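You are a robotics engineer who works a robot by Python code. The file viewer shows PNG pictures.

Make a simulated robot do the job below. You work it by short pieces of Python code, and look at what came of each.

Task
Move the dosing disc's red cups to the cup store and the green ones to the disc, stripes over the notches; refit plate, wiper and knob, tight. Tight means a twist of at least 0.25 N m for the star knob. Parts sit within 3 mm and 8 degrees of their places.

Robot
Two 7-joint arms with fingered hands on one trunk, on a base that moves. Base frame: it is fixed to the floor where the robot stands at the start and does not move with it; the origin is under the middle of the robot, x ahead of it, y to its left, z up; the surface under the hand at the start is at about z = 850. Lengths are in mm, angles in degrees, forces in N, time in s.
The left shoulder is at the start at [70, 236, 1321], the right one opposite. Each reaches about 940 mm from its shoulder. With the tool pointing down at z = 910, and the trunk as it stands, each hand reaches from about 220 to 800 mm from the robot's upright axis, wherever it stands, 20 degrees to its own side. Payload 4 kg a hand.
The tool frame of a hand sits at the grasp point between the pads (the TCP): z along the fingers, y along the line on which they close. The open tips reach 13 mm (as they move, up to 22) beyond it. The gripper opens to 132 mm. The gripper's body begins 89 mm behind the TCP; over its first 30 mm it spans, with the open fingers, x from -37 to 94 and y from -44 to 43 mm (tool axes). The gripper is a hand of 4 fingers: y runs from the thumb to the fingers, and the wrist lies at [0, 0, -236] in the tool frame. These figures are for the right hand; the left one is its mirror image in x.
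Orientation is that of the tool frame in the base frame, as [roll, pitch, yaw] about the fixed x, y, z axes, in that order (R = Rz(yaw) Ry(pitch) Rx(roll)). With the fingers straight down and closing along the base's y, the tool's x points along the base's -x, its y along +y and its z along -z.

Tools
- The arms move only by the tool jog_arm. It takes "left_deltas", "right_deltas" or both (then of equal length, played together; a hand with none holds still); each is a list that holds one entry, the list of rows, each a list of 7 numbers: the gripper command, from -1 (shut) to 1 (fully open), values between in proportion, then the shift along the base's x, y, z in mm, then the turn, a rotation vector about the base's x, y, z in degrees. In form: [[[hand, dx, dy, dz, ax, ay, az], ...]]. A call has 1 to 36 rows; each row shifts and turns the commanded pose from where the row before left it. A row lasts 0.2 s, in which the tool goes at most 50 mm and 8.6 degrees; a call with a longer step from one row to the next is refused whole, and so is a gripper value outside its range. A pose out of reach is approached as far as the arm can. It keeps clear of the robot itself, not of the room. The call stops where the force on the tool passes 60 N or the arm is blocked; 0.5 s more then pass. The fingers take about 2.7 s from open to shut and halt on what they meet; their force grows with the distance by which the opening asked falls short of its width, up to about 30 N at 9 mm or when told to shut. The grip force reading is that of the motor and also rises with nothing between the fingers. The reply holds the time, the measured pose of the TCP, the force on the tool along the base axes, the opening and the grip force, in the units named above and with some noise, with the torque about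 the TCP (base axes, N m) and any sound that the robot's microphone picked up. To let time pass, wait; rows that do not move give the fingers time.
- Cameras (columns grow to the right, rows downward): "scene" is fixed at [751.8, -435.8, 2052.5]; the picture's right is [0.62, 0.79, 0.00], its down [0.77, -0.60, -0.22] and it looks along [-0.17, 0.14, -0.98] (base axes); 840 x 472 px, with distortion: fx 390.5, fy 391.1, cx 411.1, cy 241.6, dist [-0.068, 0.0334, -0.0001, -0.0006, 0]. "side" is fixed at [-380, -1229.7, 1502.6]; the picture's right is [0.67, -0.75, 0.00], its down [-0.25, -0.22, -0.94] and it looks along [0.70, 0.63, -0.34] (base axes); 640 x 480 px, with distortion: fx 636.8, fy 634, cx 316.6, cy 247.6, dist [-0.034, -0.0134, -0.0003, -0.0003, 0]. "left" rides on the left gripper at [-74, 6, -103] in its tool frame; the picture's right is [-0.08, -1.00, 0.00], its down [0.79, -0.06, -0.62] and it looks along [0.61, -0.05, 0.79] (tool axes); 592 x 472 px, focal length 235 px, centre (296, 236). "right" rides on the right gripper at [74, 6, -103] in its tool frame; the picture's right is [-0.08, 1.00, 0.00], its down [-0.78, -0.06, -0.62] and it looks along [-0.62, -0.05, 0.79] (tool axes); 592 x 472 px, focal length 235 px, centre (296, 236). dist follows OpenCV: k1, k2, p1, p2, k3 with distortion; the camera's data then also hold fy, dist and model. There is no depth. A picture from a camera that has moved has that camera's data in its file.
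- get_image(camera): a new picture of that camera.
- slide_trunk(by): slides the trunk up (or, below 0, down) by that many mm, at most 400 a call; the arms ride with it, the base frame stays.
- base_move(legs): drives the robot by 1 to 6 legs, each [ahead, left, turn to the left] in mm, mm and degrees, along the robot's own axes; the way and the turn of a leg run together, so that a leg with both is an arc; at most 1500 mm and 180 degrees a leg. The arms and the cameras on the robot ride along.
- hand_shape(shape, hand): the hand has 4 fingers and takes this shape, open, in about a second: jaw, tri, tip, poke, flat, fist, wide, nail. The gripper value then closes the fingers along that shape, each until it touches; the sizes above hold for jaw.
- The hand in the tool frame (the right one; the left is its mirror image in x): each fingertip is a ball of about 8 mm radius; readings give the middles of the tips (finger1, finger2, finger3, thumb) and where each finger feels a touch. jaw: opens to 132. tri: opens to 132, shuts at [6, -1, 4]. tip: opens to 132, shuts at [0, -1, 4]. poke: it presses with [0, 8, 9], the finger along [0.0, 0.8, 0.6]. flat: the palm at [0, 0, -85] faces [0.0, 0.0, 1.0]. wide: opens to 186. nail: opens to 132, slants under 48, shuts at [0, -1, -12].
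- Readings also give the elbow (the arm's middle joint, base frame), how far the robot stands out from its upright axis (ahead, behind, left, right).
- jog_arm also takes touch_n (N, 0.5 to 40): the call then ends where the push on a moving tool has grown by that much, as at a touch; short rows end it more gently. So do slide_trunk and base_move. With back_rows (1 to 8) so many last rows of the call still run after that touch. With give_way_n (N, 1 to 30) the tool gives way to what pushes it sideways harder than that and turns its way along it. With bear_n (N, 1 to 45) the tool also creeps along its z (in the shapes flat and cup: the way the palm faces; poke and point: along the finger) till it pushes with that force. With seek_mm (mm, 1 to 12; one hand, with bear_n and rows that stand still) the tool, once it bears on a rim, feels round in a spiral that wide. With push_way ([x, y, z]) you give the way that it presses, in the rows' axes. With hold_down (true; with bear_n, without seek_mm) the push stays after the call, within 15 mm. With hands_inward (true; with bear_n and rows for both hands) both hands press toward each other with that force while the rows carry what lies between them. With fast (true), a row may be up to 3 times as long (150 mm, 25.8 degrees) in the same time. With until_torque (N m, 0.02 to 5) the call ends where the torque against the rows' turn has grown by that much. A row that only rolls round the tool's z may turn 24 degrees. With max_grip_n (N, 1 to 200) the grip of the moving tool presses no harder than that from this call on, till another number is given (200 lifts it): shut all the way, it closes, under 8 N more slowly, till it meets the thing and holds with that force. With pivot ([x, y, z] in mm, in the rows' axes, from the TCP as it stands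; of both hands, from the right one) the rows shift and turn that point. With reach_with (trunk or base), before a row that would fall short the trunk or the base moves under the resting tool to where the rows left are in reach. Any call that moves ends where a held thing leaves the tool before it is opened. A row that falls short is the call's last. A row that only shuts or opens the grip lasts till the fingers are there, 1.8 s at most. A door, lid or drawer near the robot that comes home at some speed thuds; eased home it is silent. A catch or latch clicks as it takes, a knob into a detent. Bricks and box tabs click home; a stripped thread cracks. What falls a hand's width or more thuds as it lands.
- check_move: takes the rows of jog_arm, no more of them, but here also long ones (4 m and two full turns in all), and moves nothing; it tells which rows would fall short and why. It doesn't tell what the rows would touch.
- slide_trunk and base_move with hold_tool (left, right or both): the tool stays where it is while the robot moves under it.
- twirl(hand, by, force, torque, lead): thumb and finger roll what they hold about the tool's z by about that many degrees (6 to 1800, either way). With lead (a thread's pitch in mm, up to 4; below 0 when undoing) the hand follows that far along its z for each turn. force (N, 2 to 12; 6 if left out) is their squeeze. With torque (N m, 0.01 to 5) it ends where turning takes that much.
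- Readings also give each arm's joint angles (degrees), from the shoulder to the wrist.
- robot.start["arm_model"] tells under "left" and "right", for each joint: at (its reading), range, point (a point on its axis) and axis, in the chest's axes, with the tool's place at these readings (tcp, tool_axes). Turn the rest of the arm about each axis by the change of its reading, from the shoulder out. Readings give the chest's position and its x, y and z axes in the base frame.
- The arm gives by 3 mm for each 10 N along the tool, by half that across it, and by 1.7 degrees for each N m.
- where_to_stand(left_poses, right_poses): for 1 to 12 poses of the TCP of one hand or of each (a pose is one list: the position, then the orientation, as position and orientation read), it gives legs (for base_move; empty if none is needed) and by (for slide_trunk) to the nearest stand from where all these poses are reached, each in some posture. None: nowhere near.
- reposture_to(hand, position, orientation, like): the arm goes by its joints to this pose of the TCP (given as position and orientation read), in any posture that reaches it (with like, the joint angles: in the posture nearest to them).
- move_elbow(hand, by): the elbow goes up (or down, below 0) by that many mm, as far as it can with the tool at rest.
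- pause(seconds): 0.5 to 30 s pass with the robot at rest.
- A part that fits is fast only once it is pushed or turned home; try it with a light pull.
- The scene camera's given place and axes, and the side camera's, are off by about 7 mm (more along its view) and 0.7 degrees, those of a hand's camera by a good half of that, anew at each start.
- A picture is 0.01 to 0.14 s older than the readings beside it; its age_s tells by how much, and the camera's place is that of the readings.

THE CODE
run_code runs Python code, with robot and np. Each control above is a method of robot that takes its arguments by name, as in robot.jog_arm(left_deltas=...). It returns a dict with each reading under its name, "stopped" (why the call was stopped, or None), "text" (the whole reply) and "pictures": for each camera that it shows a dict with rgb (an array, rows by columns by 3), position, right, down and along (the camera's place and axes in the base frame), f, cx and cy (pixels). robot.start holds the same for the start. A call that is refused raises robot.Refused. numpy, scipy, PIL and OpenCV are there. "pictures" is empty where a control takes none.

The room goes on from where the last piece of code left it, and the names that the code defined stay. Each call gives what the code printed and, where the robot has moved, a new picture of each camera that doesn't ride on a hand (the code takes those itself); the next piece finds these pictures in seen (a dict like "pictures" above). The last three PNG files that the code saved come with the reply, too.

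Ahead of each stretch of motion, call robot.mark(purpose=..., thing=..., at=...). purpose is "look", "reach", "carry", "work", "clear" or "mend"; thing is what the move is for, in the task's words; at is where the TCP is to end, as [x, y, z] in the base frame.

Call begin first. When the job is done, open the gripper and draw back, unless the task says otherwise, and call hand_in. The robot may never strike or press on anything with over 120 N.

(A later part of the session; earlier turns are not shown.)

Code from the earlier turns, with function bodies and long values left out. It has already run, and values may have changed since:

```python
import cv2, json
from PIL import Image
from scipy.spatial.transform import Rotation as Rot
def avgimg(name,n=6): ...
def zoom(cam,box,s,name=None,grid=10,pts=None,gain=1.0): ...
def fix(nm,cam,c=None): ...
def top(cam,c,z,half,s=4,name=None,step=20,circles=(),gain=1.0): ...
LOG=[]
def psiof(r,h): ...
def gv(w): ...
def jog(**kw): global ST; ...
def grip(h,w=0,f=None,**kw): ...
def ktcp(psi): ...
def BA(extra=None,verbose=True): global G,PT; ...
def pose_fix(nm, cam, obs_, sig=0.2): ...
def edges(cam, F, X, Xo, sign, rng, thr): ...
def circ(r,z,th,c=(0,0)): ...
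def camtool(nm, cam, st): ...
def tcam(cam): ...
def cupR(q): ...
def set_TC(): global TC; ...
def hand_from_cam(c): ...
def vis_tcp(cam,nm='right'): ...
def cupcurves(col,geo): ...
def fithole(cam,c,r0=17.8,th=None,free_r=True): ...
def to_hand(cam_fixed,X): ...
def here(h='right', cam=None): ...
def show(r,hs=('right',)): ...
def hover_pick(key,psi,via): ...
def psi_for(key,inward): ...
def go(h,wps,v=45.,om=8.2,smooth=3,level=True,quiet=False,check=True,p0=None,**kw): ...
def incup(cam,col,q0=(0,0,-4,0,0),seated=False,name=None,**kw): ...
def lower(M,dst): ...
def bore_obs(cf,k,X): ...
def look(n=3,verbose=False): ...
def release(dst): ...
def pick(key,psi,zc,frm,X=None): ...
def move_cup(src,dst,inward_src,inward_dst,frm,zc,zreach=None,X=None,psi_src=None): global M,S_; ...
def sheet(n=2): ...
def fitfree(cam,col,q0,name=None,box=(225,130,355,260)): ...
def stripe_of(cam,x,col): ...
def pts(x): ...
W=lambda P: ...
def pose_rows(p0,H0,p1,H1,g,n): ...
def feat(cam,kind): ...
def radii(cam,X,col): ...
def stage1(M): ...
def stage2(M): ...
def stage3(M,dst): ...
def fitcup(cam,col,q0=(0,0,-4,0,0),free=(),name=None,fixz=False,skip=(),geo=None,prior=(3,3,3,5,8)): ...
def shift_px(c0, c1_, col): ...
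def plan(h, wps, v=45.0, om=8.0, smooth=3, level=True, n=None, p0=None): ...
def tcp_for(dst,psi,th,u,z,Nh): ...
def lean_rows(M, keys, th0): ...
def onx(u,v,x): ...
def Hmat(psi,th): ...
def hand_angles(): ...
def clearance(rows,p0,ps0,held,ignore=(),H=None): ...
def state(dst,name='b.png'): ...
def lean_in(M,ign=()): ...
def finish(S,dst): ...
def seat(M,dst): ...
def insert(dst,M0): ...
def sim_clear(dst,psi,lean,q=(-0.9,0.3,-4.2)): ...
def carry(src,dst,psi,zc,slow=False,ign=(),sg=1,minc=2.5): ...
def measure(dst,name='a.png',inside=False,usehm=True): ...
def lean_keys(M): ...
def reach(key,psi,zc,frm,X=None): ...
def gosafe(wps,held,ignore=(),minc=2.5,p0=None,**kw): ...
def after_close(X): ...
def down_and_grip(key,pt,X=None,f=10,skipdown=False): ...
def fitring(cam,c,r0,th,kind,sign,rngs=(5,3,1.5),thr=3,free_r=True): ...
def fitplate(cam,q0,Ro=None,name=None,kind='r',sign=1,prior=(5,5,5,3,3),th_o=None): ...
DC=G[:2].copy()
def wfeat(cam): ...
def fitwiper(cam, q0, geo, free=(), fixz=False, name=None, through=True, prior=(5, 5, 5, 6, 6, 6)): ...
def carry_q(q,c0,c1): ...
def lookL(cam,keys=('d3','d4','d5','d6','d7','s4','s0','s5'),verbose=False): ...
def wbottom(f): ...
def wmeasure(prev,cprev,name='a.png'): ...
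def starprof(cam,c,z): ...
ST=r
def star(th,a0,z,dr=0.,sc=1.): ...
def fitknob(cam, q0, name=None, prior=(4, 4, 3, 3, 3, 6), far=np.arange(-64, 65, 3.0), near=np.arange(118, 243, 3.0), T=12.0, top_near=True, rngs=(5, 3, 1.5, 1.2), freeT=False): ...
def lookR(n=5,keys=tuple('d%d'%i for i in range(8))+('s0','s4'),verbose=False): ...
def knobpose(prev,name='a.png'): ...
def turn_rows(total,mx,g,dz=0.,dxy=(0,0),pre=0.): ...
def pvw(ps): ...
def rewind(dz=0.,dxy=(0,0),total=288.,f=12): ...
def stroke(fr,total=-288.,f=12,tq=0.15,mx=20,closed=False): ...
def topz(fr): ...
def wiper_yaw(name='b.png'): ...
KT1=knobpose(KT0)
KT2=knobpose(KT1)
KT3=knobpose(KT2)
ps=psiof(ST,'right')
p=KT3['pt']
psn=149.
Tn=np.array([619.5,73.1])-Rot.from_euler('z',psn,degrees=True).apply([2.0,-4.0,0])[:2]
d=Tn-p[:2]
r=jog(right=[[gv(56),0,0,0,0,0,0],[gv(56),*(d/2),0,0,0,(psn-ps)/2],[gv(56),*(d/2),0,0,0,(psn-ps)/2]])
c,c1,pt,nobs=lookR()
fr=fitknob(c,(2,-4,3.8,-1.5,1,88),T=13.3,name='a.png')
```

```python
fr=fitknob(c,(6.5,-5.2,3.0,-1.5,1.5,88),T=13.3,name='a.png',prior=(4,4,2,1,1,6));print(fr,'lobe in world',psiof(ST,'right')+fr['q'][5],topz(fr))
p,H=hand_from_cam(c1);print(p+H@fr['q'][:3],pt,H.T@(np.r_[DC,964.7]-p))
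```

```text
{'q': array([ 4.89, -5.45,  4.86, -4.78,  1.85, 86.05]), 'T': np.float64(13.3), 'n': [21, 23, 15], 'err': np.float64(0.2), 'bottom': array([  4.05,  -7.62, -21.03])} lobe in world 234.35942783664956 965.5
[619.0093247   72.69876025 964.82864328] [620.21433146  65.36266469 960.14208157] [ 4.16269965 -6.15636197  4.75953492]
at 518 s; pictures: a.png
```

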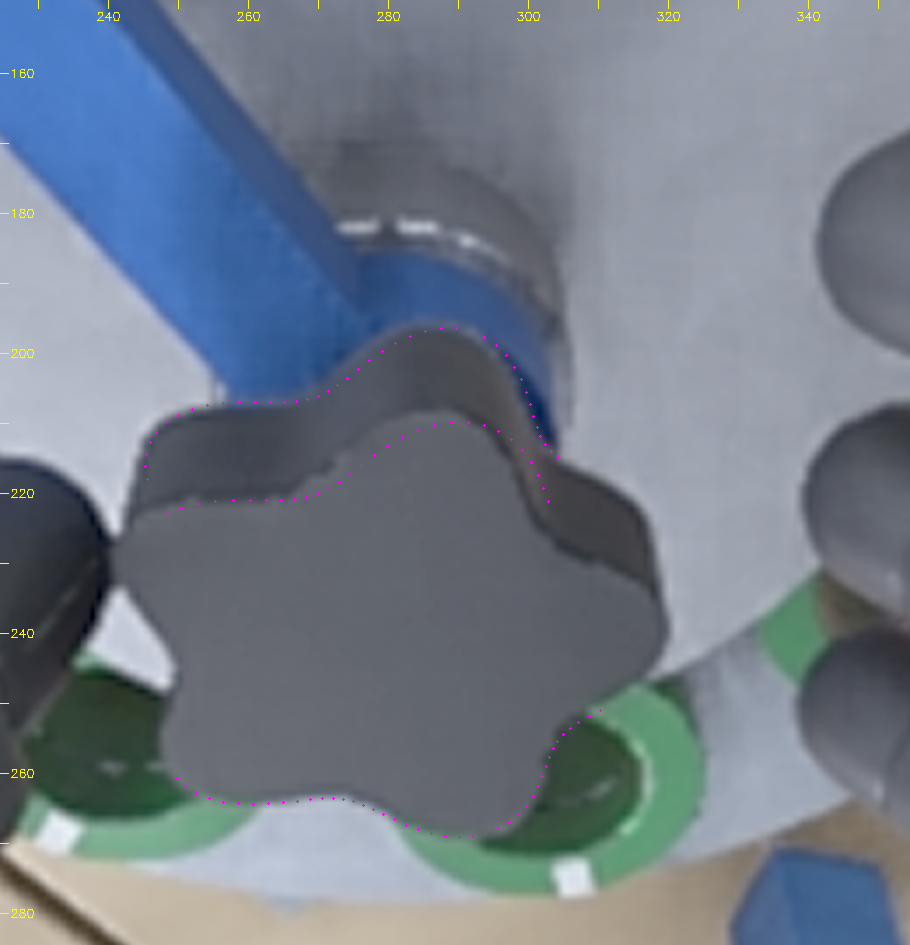

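```python
H=hand_angles()[2];e=H.apply([2.4,-1.8,0.5])
r=jog(right=[[gv(49),*e,0,0,0]]+[[-1,0,0,0,0,0,0]]*6,max_grip_n=24);show(r);print(r['right_fingertips'])
KT4=knobpose(dict(q=np.array([1.8,-4,4,-2,1.5,88])))
print('lobe in world',psiof(ST,'right')+KT4['q'][5])
```

```text
t=521.1 right p=[617.8, 67.3, 960.1] psi=148.2 tilt=(-1.3,-1.4) F=[-1.7, -0.5, 0.0] T=[0.01, 0.04, 0.12] w=27.2 gf=19.1 touch=[[18.5, 3.6, 5.0], [-1.0, 18.7, 5.1], [-19.6, 5.1, 5.0], [2.7, -22.0, 2.6]]
   >>  ['right_mean force: [-0.69, -0.4, 0.1]']
[[22.8, 8.6, 5.6], [0.0, 23.8, 5.1], [-23.5, 10.3, 5.2], [-0.5, -29.3, 2.3]]
  knob in hand [ 2.32 -5.38  3.39 -2.49  1.13 88.95] top [619.42  73.92 964.21] bottom-axis [ -0.49   1.1  938.21] tilt [-0.2 -0.2] lm 6 tcp [618.5   68.03 961.  ]
lobe in world 237.16326925861586
at 521 s; pictures: scene, side, a.png
```

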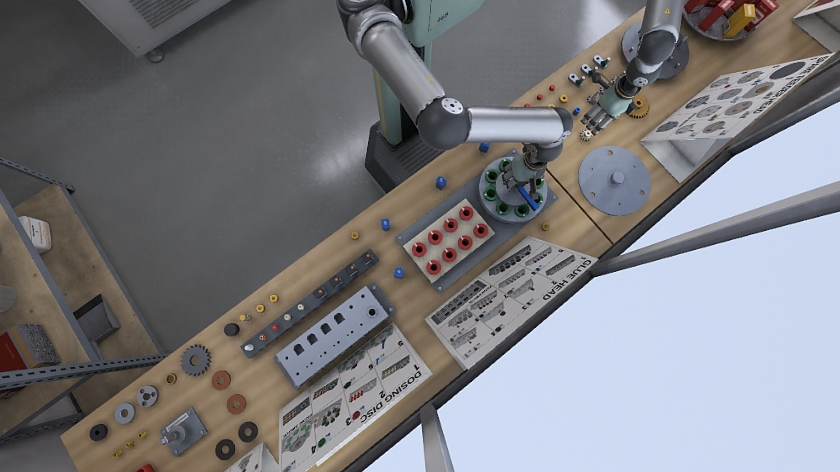

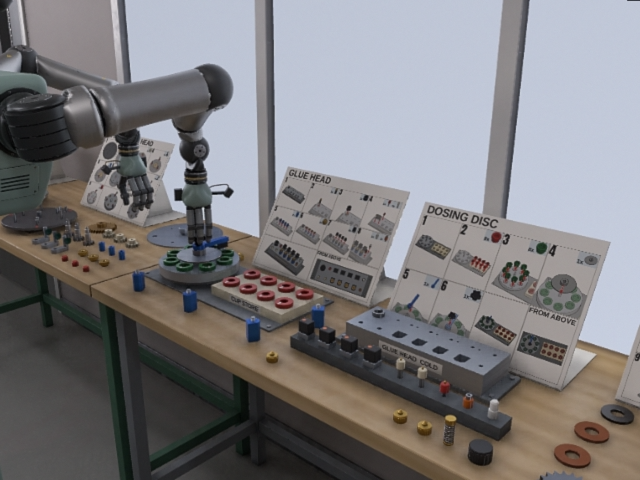

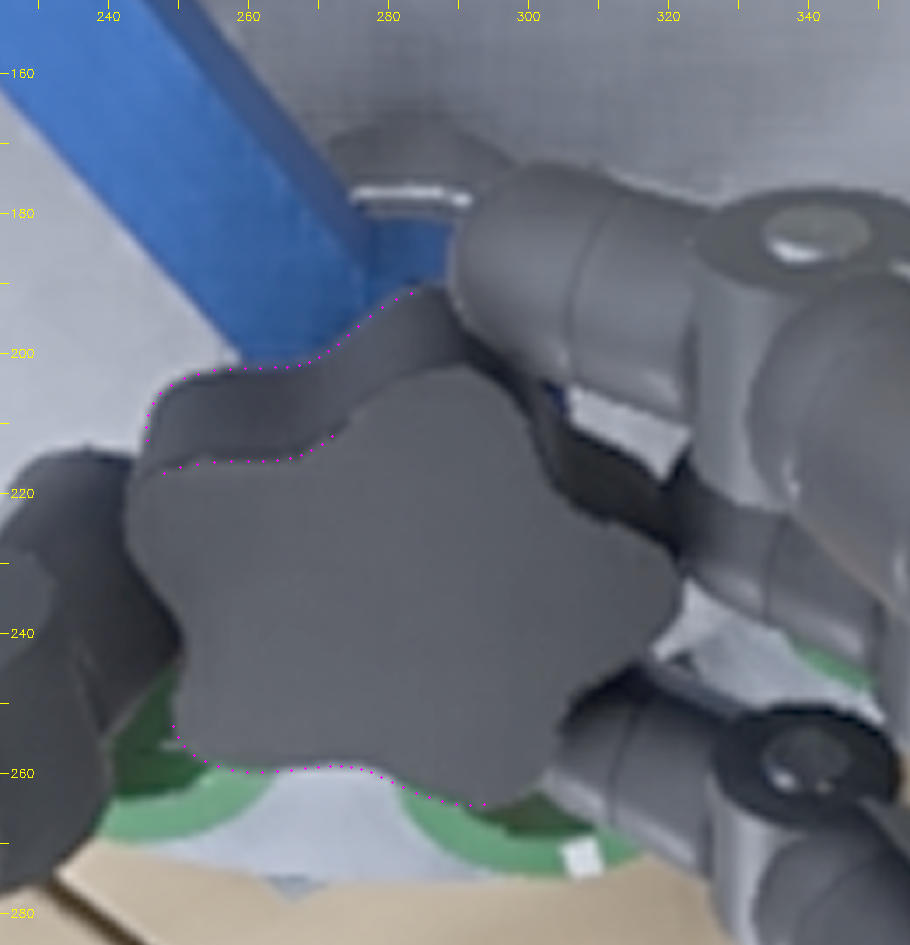

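```python
robot.mark(purpose='work',thing='star knob',at=[618,68,961])
pv=Rot.from_euler('z',psiof(ST,'right'),degrees=True).apply([2.2,-5.0,0]).tolist()
r=jog(right=[[-1,0,0,0,0,0,-2.0]]*5,pivot=pv,until_torque=0.36);show(r);print(r['stopped'])
KT5=knobpose(KT4);print('lobe in world',psiof(ST,'right')+KT5['q'][5],'wiper',wiper_yaw())
```

```text
t=523.2 right p=[617.4, 69.7, 961.8] psi=138.9 tilt=(-1.8,-1.0) F=[-1.2, 2.0, -0.9] T=[0.0, 0.02, 0.45] w=27.2 gf=23.5 touch=[[19.5, 3.3, 4.8], [0.1, 17.1, 5.7], [-20.7, 6.2, 5.7], [1.8, -23.4, 2.8]]
None
  knob in hand [ 2.51 -4.82  3.17 -3.49  1.07 91.3 ] top [619.29  74.   963.8 ] bottom-axis [ -0.51   1.66 937.81] tilt [-0.4 -1.3] lm 4 tcp [617.93  68.66 960.77]
lobe in world 230.22444392905675 wiper (np.float64(-0.8), 13)
at 523 s; pictures: scene, side, a.png, b.png
```

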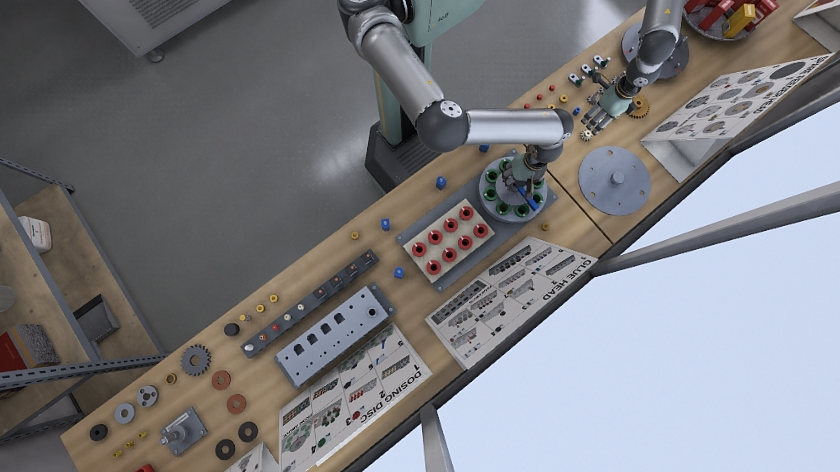

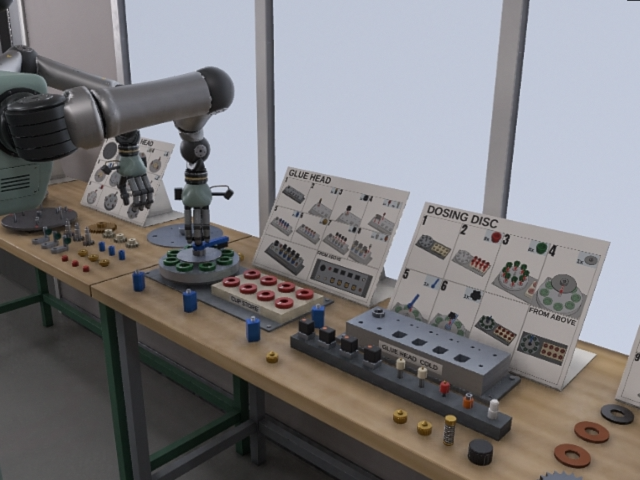

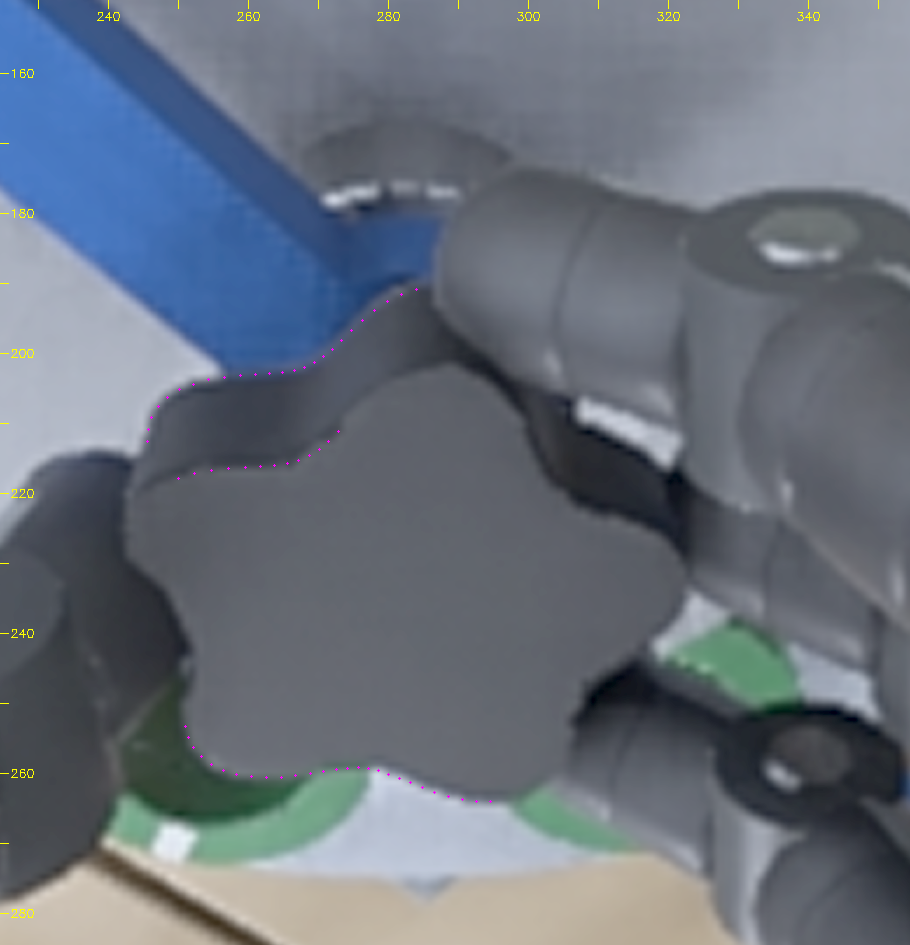

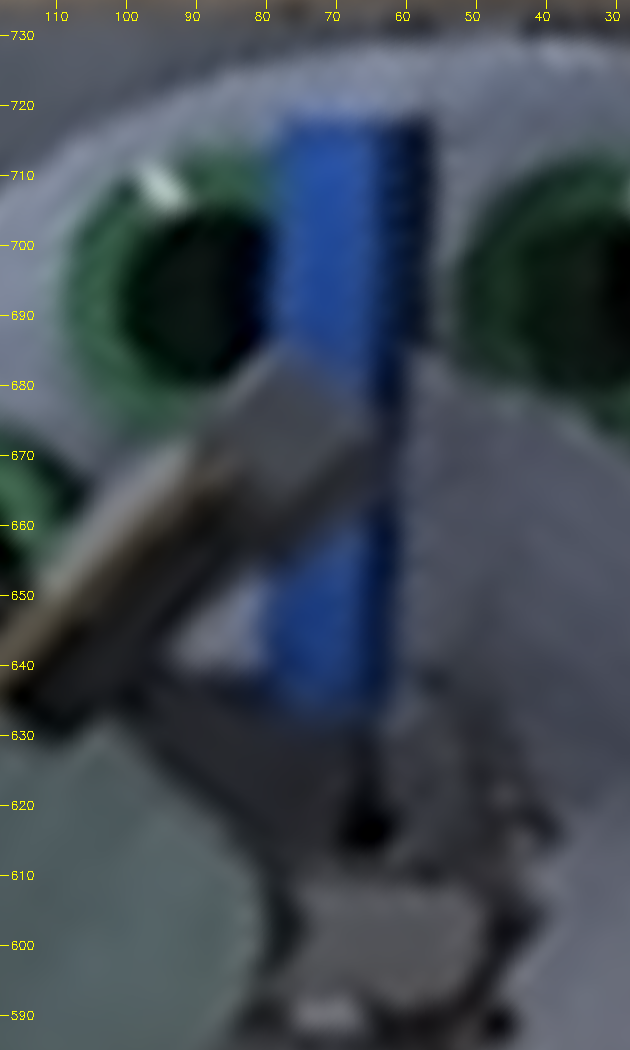

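```python
robot.mark(purpose='clear',thing='star knob',at=[480,-90,1050])
r=grip('right',60)
p=here();ps=psiof(ST,'right')
r=go('right',[((p[0],p[1],p[2]+14),ps,60,12),((p[0]-3,p[1]-3,1005),ps,66,28),((570,15,1045),120,75,40),((490,-80,1050),90,85,40)],p0=p)
c,c1,pt,nobs=lookR(6,verbose=True);FIN=c1
Image.fromarray(cv2.resize(c['rgb'],None,fx=2,fy=2,interpolation=cv2.INTER_CUBIC)).save('a.png')
S_=fix('scene',avgimg('scene',12));top(S_,(610,-80),900,(150,270),2.8,'b.png',step=40,gain=1.3)
Dn=avgimg('side',12);zoom(Dn,(125,215,345,350),6,'c.png',gain=1.4);print(wiper_yaw(None))
```

```text
t=524.9 right p=[617.9, 69.3, 961.9] psi=138.1 tilt=(-1.9,-1.0) F=[-0.6, 0.0, 0.4] T=[-0.02, -0.02, 0.02] w=64.0 gf=0.1 touch=None
   >>  ['right_mean force: [-0.39, 0.93, -1.02]']
t=527.6 right p=[487.2, -79.7, 1048.5] psi=90.2 tilt=(-0.3,-0.3) F=[0.0, -0.4, -0.1] T=[-0.04, 0.0, 0.0] w=83.7 gf=0.0 touch=None
    d1 [-1.16  1.22  0.  ] 13.47 0.16 55 True
    d3 [-1.62  0.16  0.  ] 13.32 0.23 50 False
    s0 [-1.39  1.27  0.  ] 10.19 0.08 55 True
    s4 [-1.16  1.47  0.  ] 10.22 0.12 53 True
(np.float64(-0.2), 22)
at 528 s; pictures: scene, side, a.png, b.png, c.png
```

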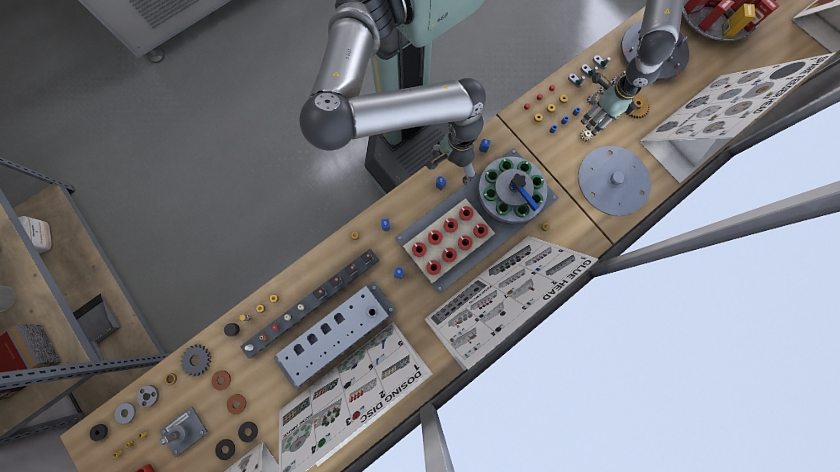

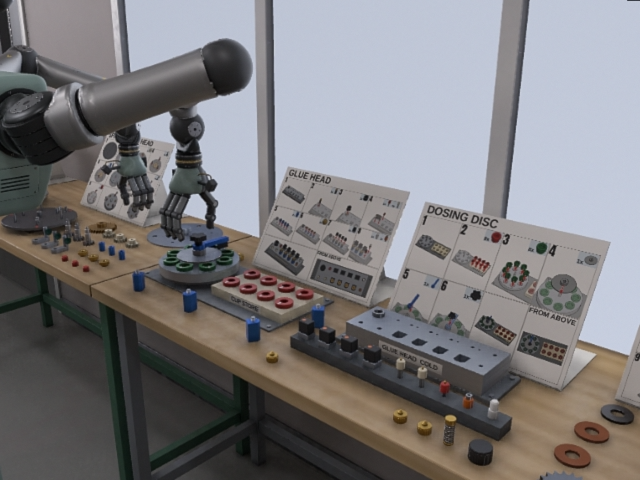

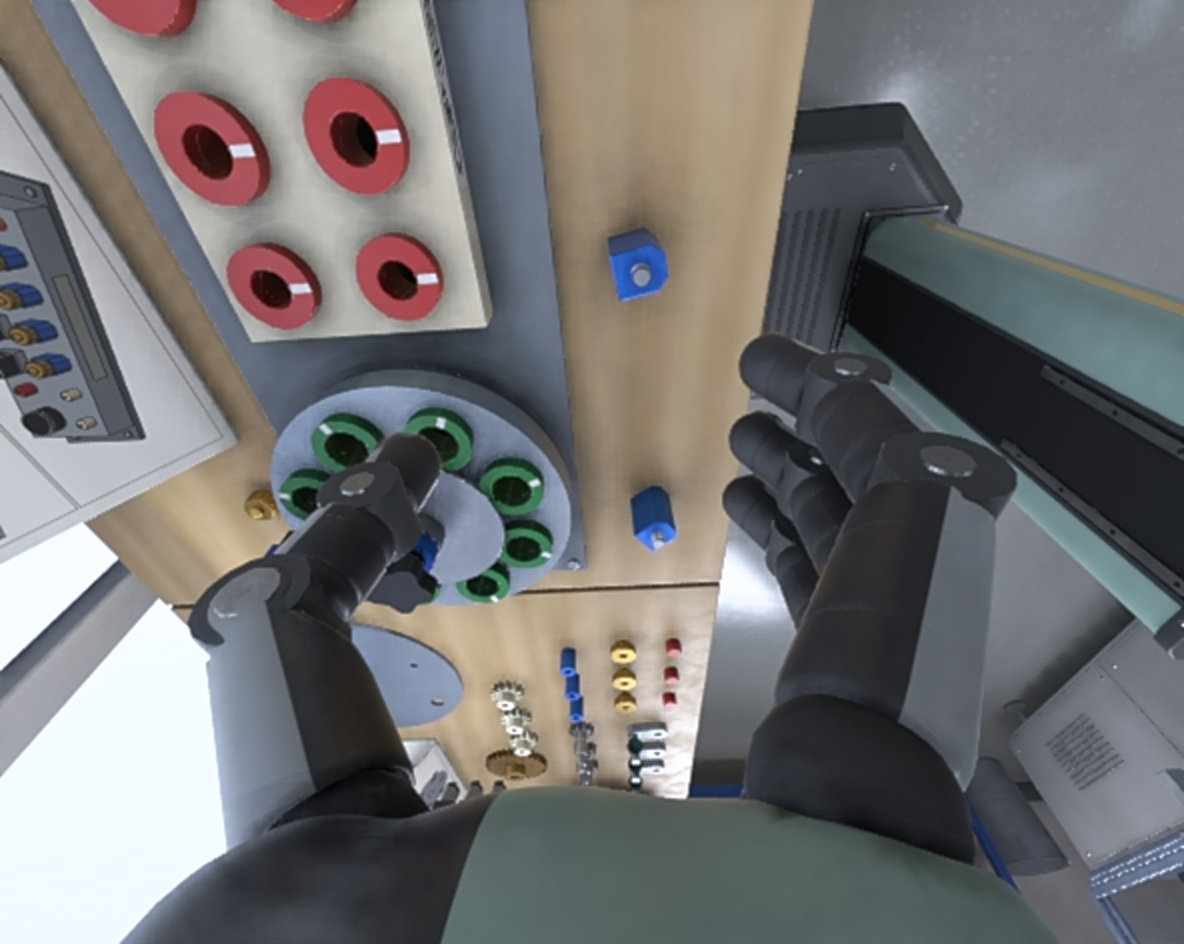

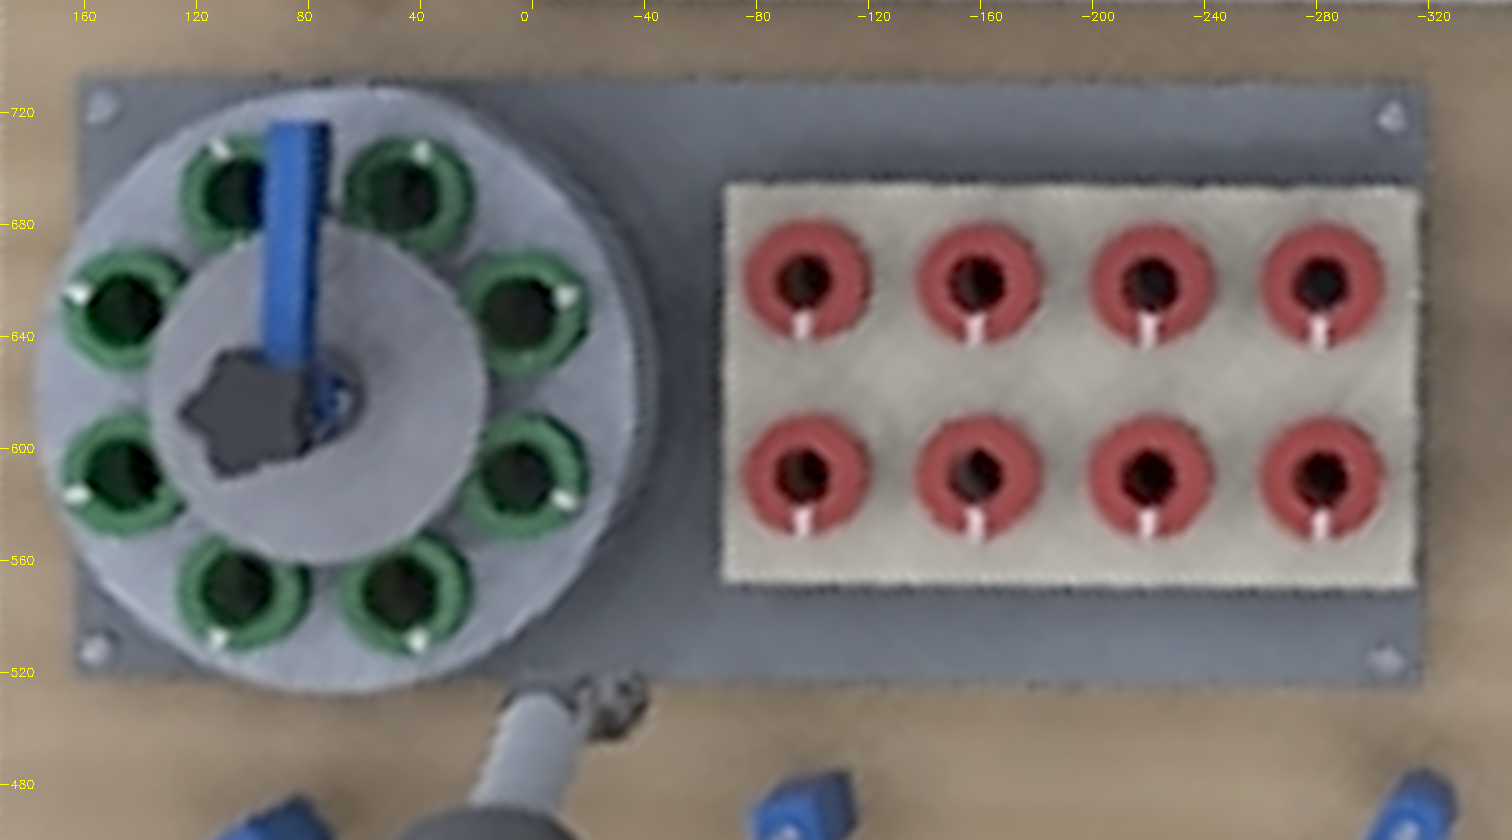

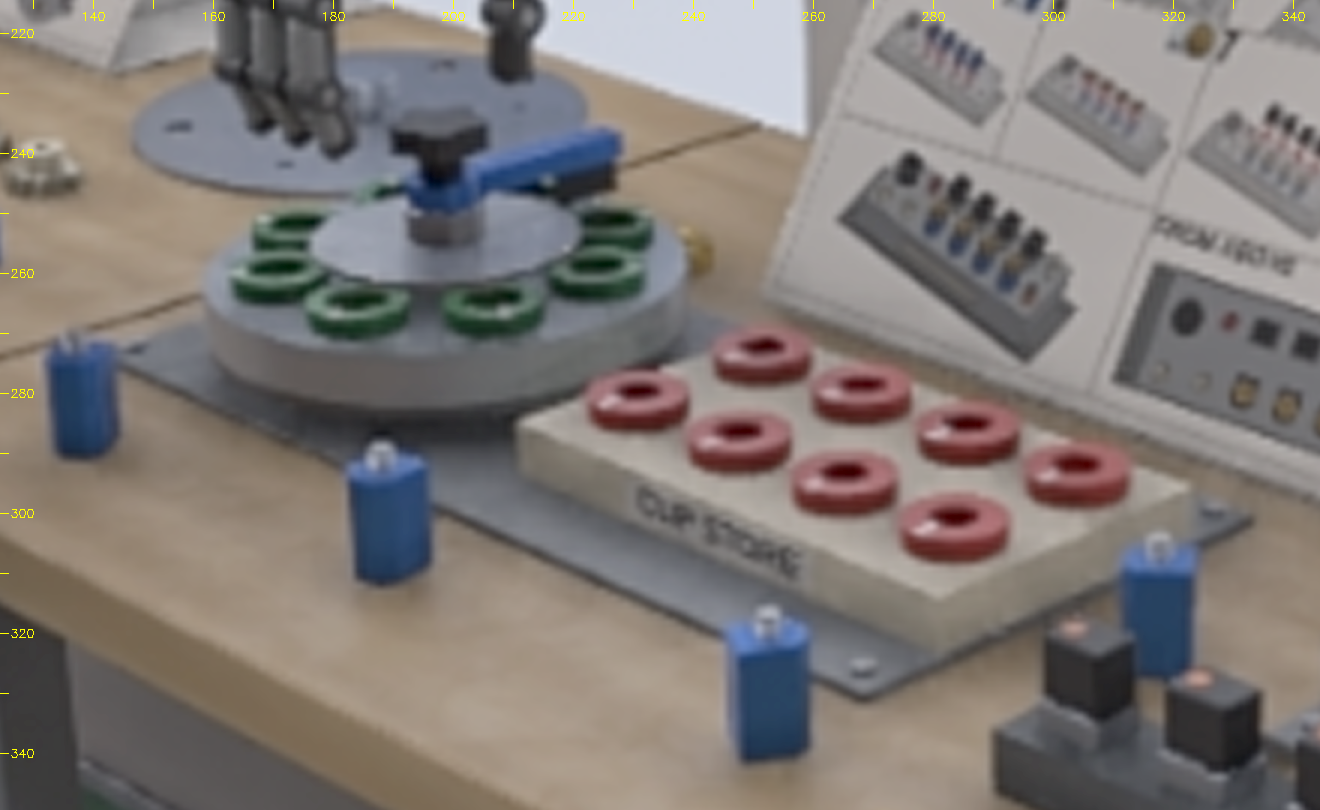

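```python
s0=robot.start['pictures']['scene']['rgb'].astype(float);s1=avgimg('scene',6)['rgb'].astype(float)
d0=robot.start['pictures']['side']['rgb'].astype(float);d1=avgimg('side',6)['rgb'].astype(float)
def cmp(a,b,box,s):
    x0,y0,x1,y1=box;a=a[y0:y1,x0:x1];b=b[y0:y1,x0:x1]
    d=np.clip(np.abs(cv2.GaussianBlur(a,(0,0),0.8)-cv2.GaussianBlur(b*np.median(a)/np.median(b),(0,0),0.8))*3,0,255)
    return cv2.resize(np.vstack([a,b,d]).astype(np.uint8),None,fx=s,fy=s,interpolation=cv2.INTER_CUBIC)
Image.fromarray(cmp(s0,s1,(230,0,840,330),1.5)).save('a.png');Image.fromarray(cmp(d0,d1,(0,160,480,380),2)).save('b.png')
print(ST['right_width'],ST['left_width'],ST['right_position'],ST['left_position'])
print([(r_['t'],l) for r_ in LOG for l in r_['text'].split('\n') if any(w in l for w in('sound','thud','crack','click'))])
```

```text
83.7 59.1 [487.2, -79.7, 1048.5] [629.2, 388.2, 989.6]
[]
at 528 s; pictures: a.png, b.png
```

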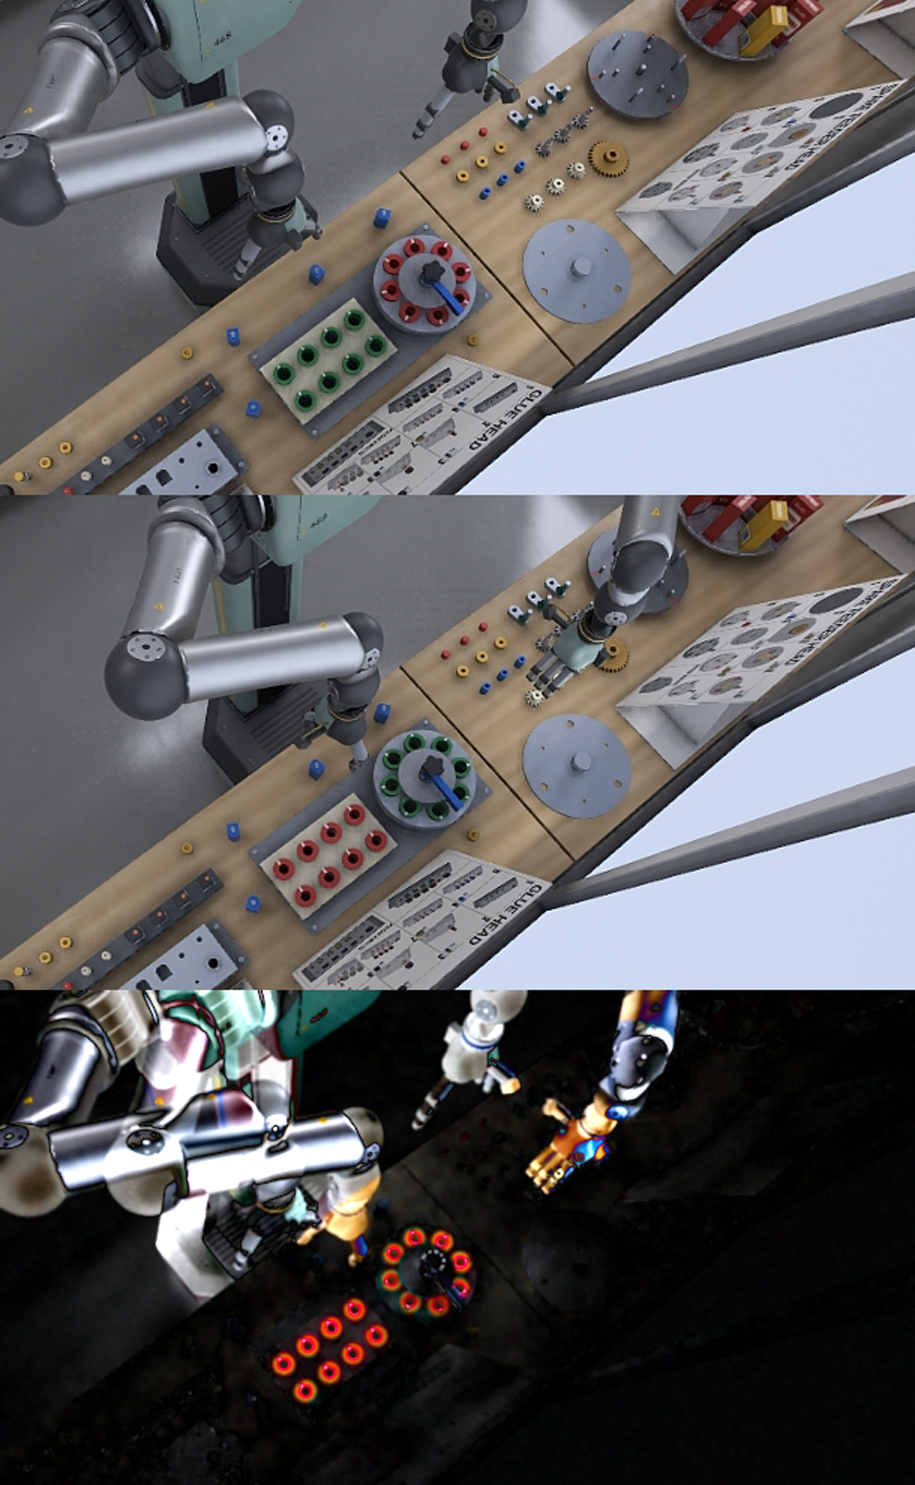

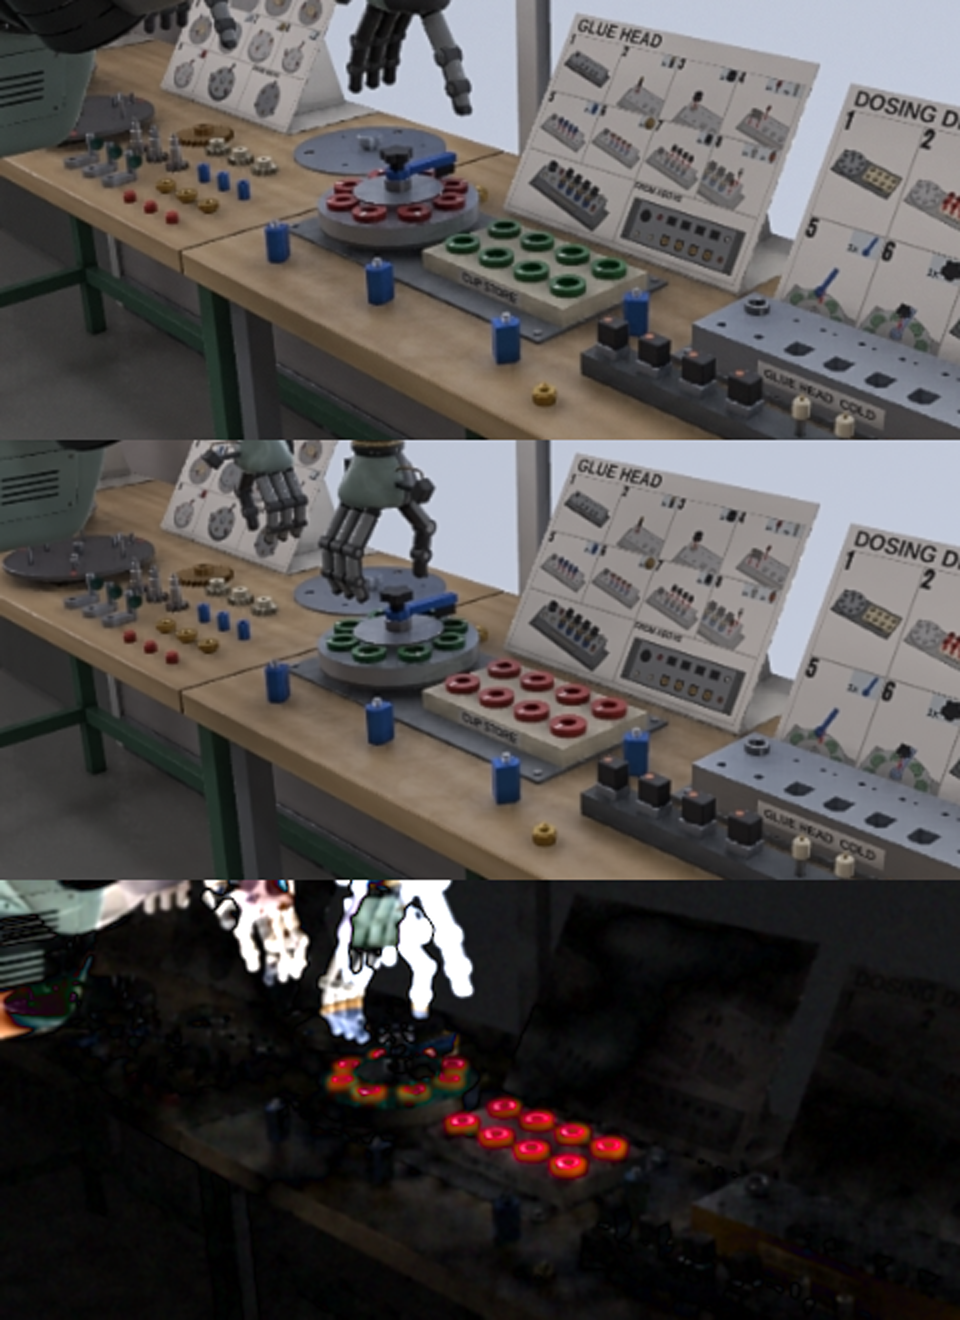

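Request:
hand_in()

```text
Handed in.
```

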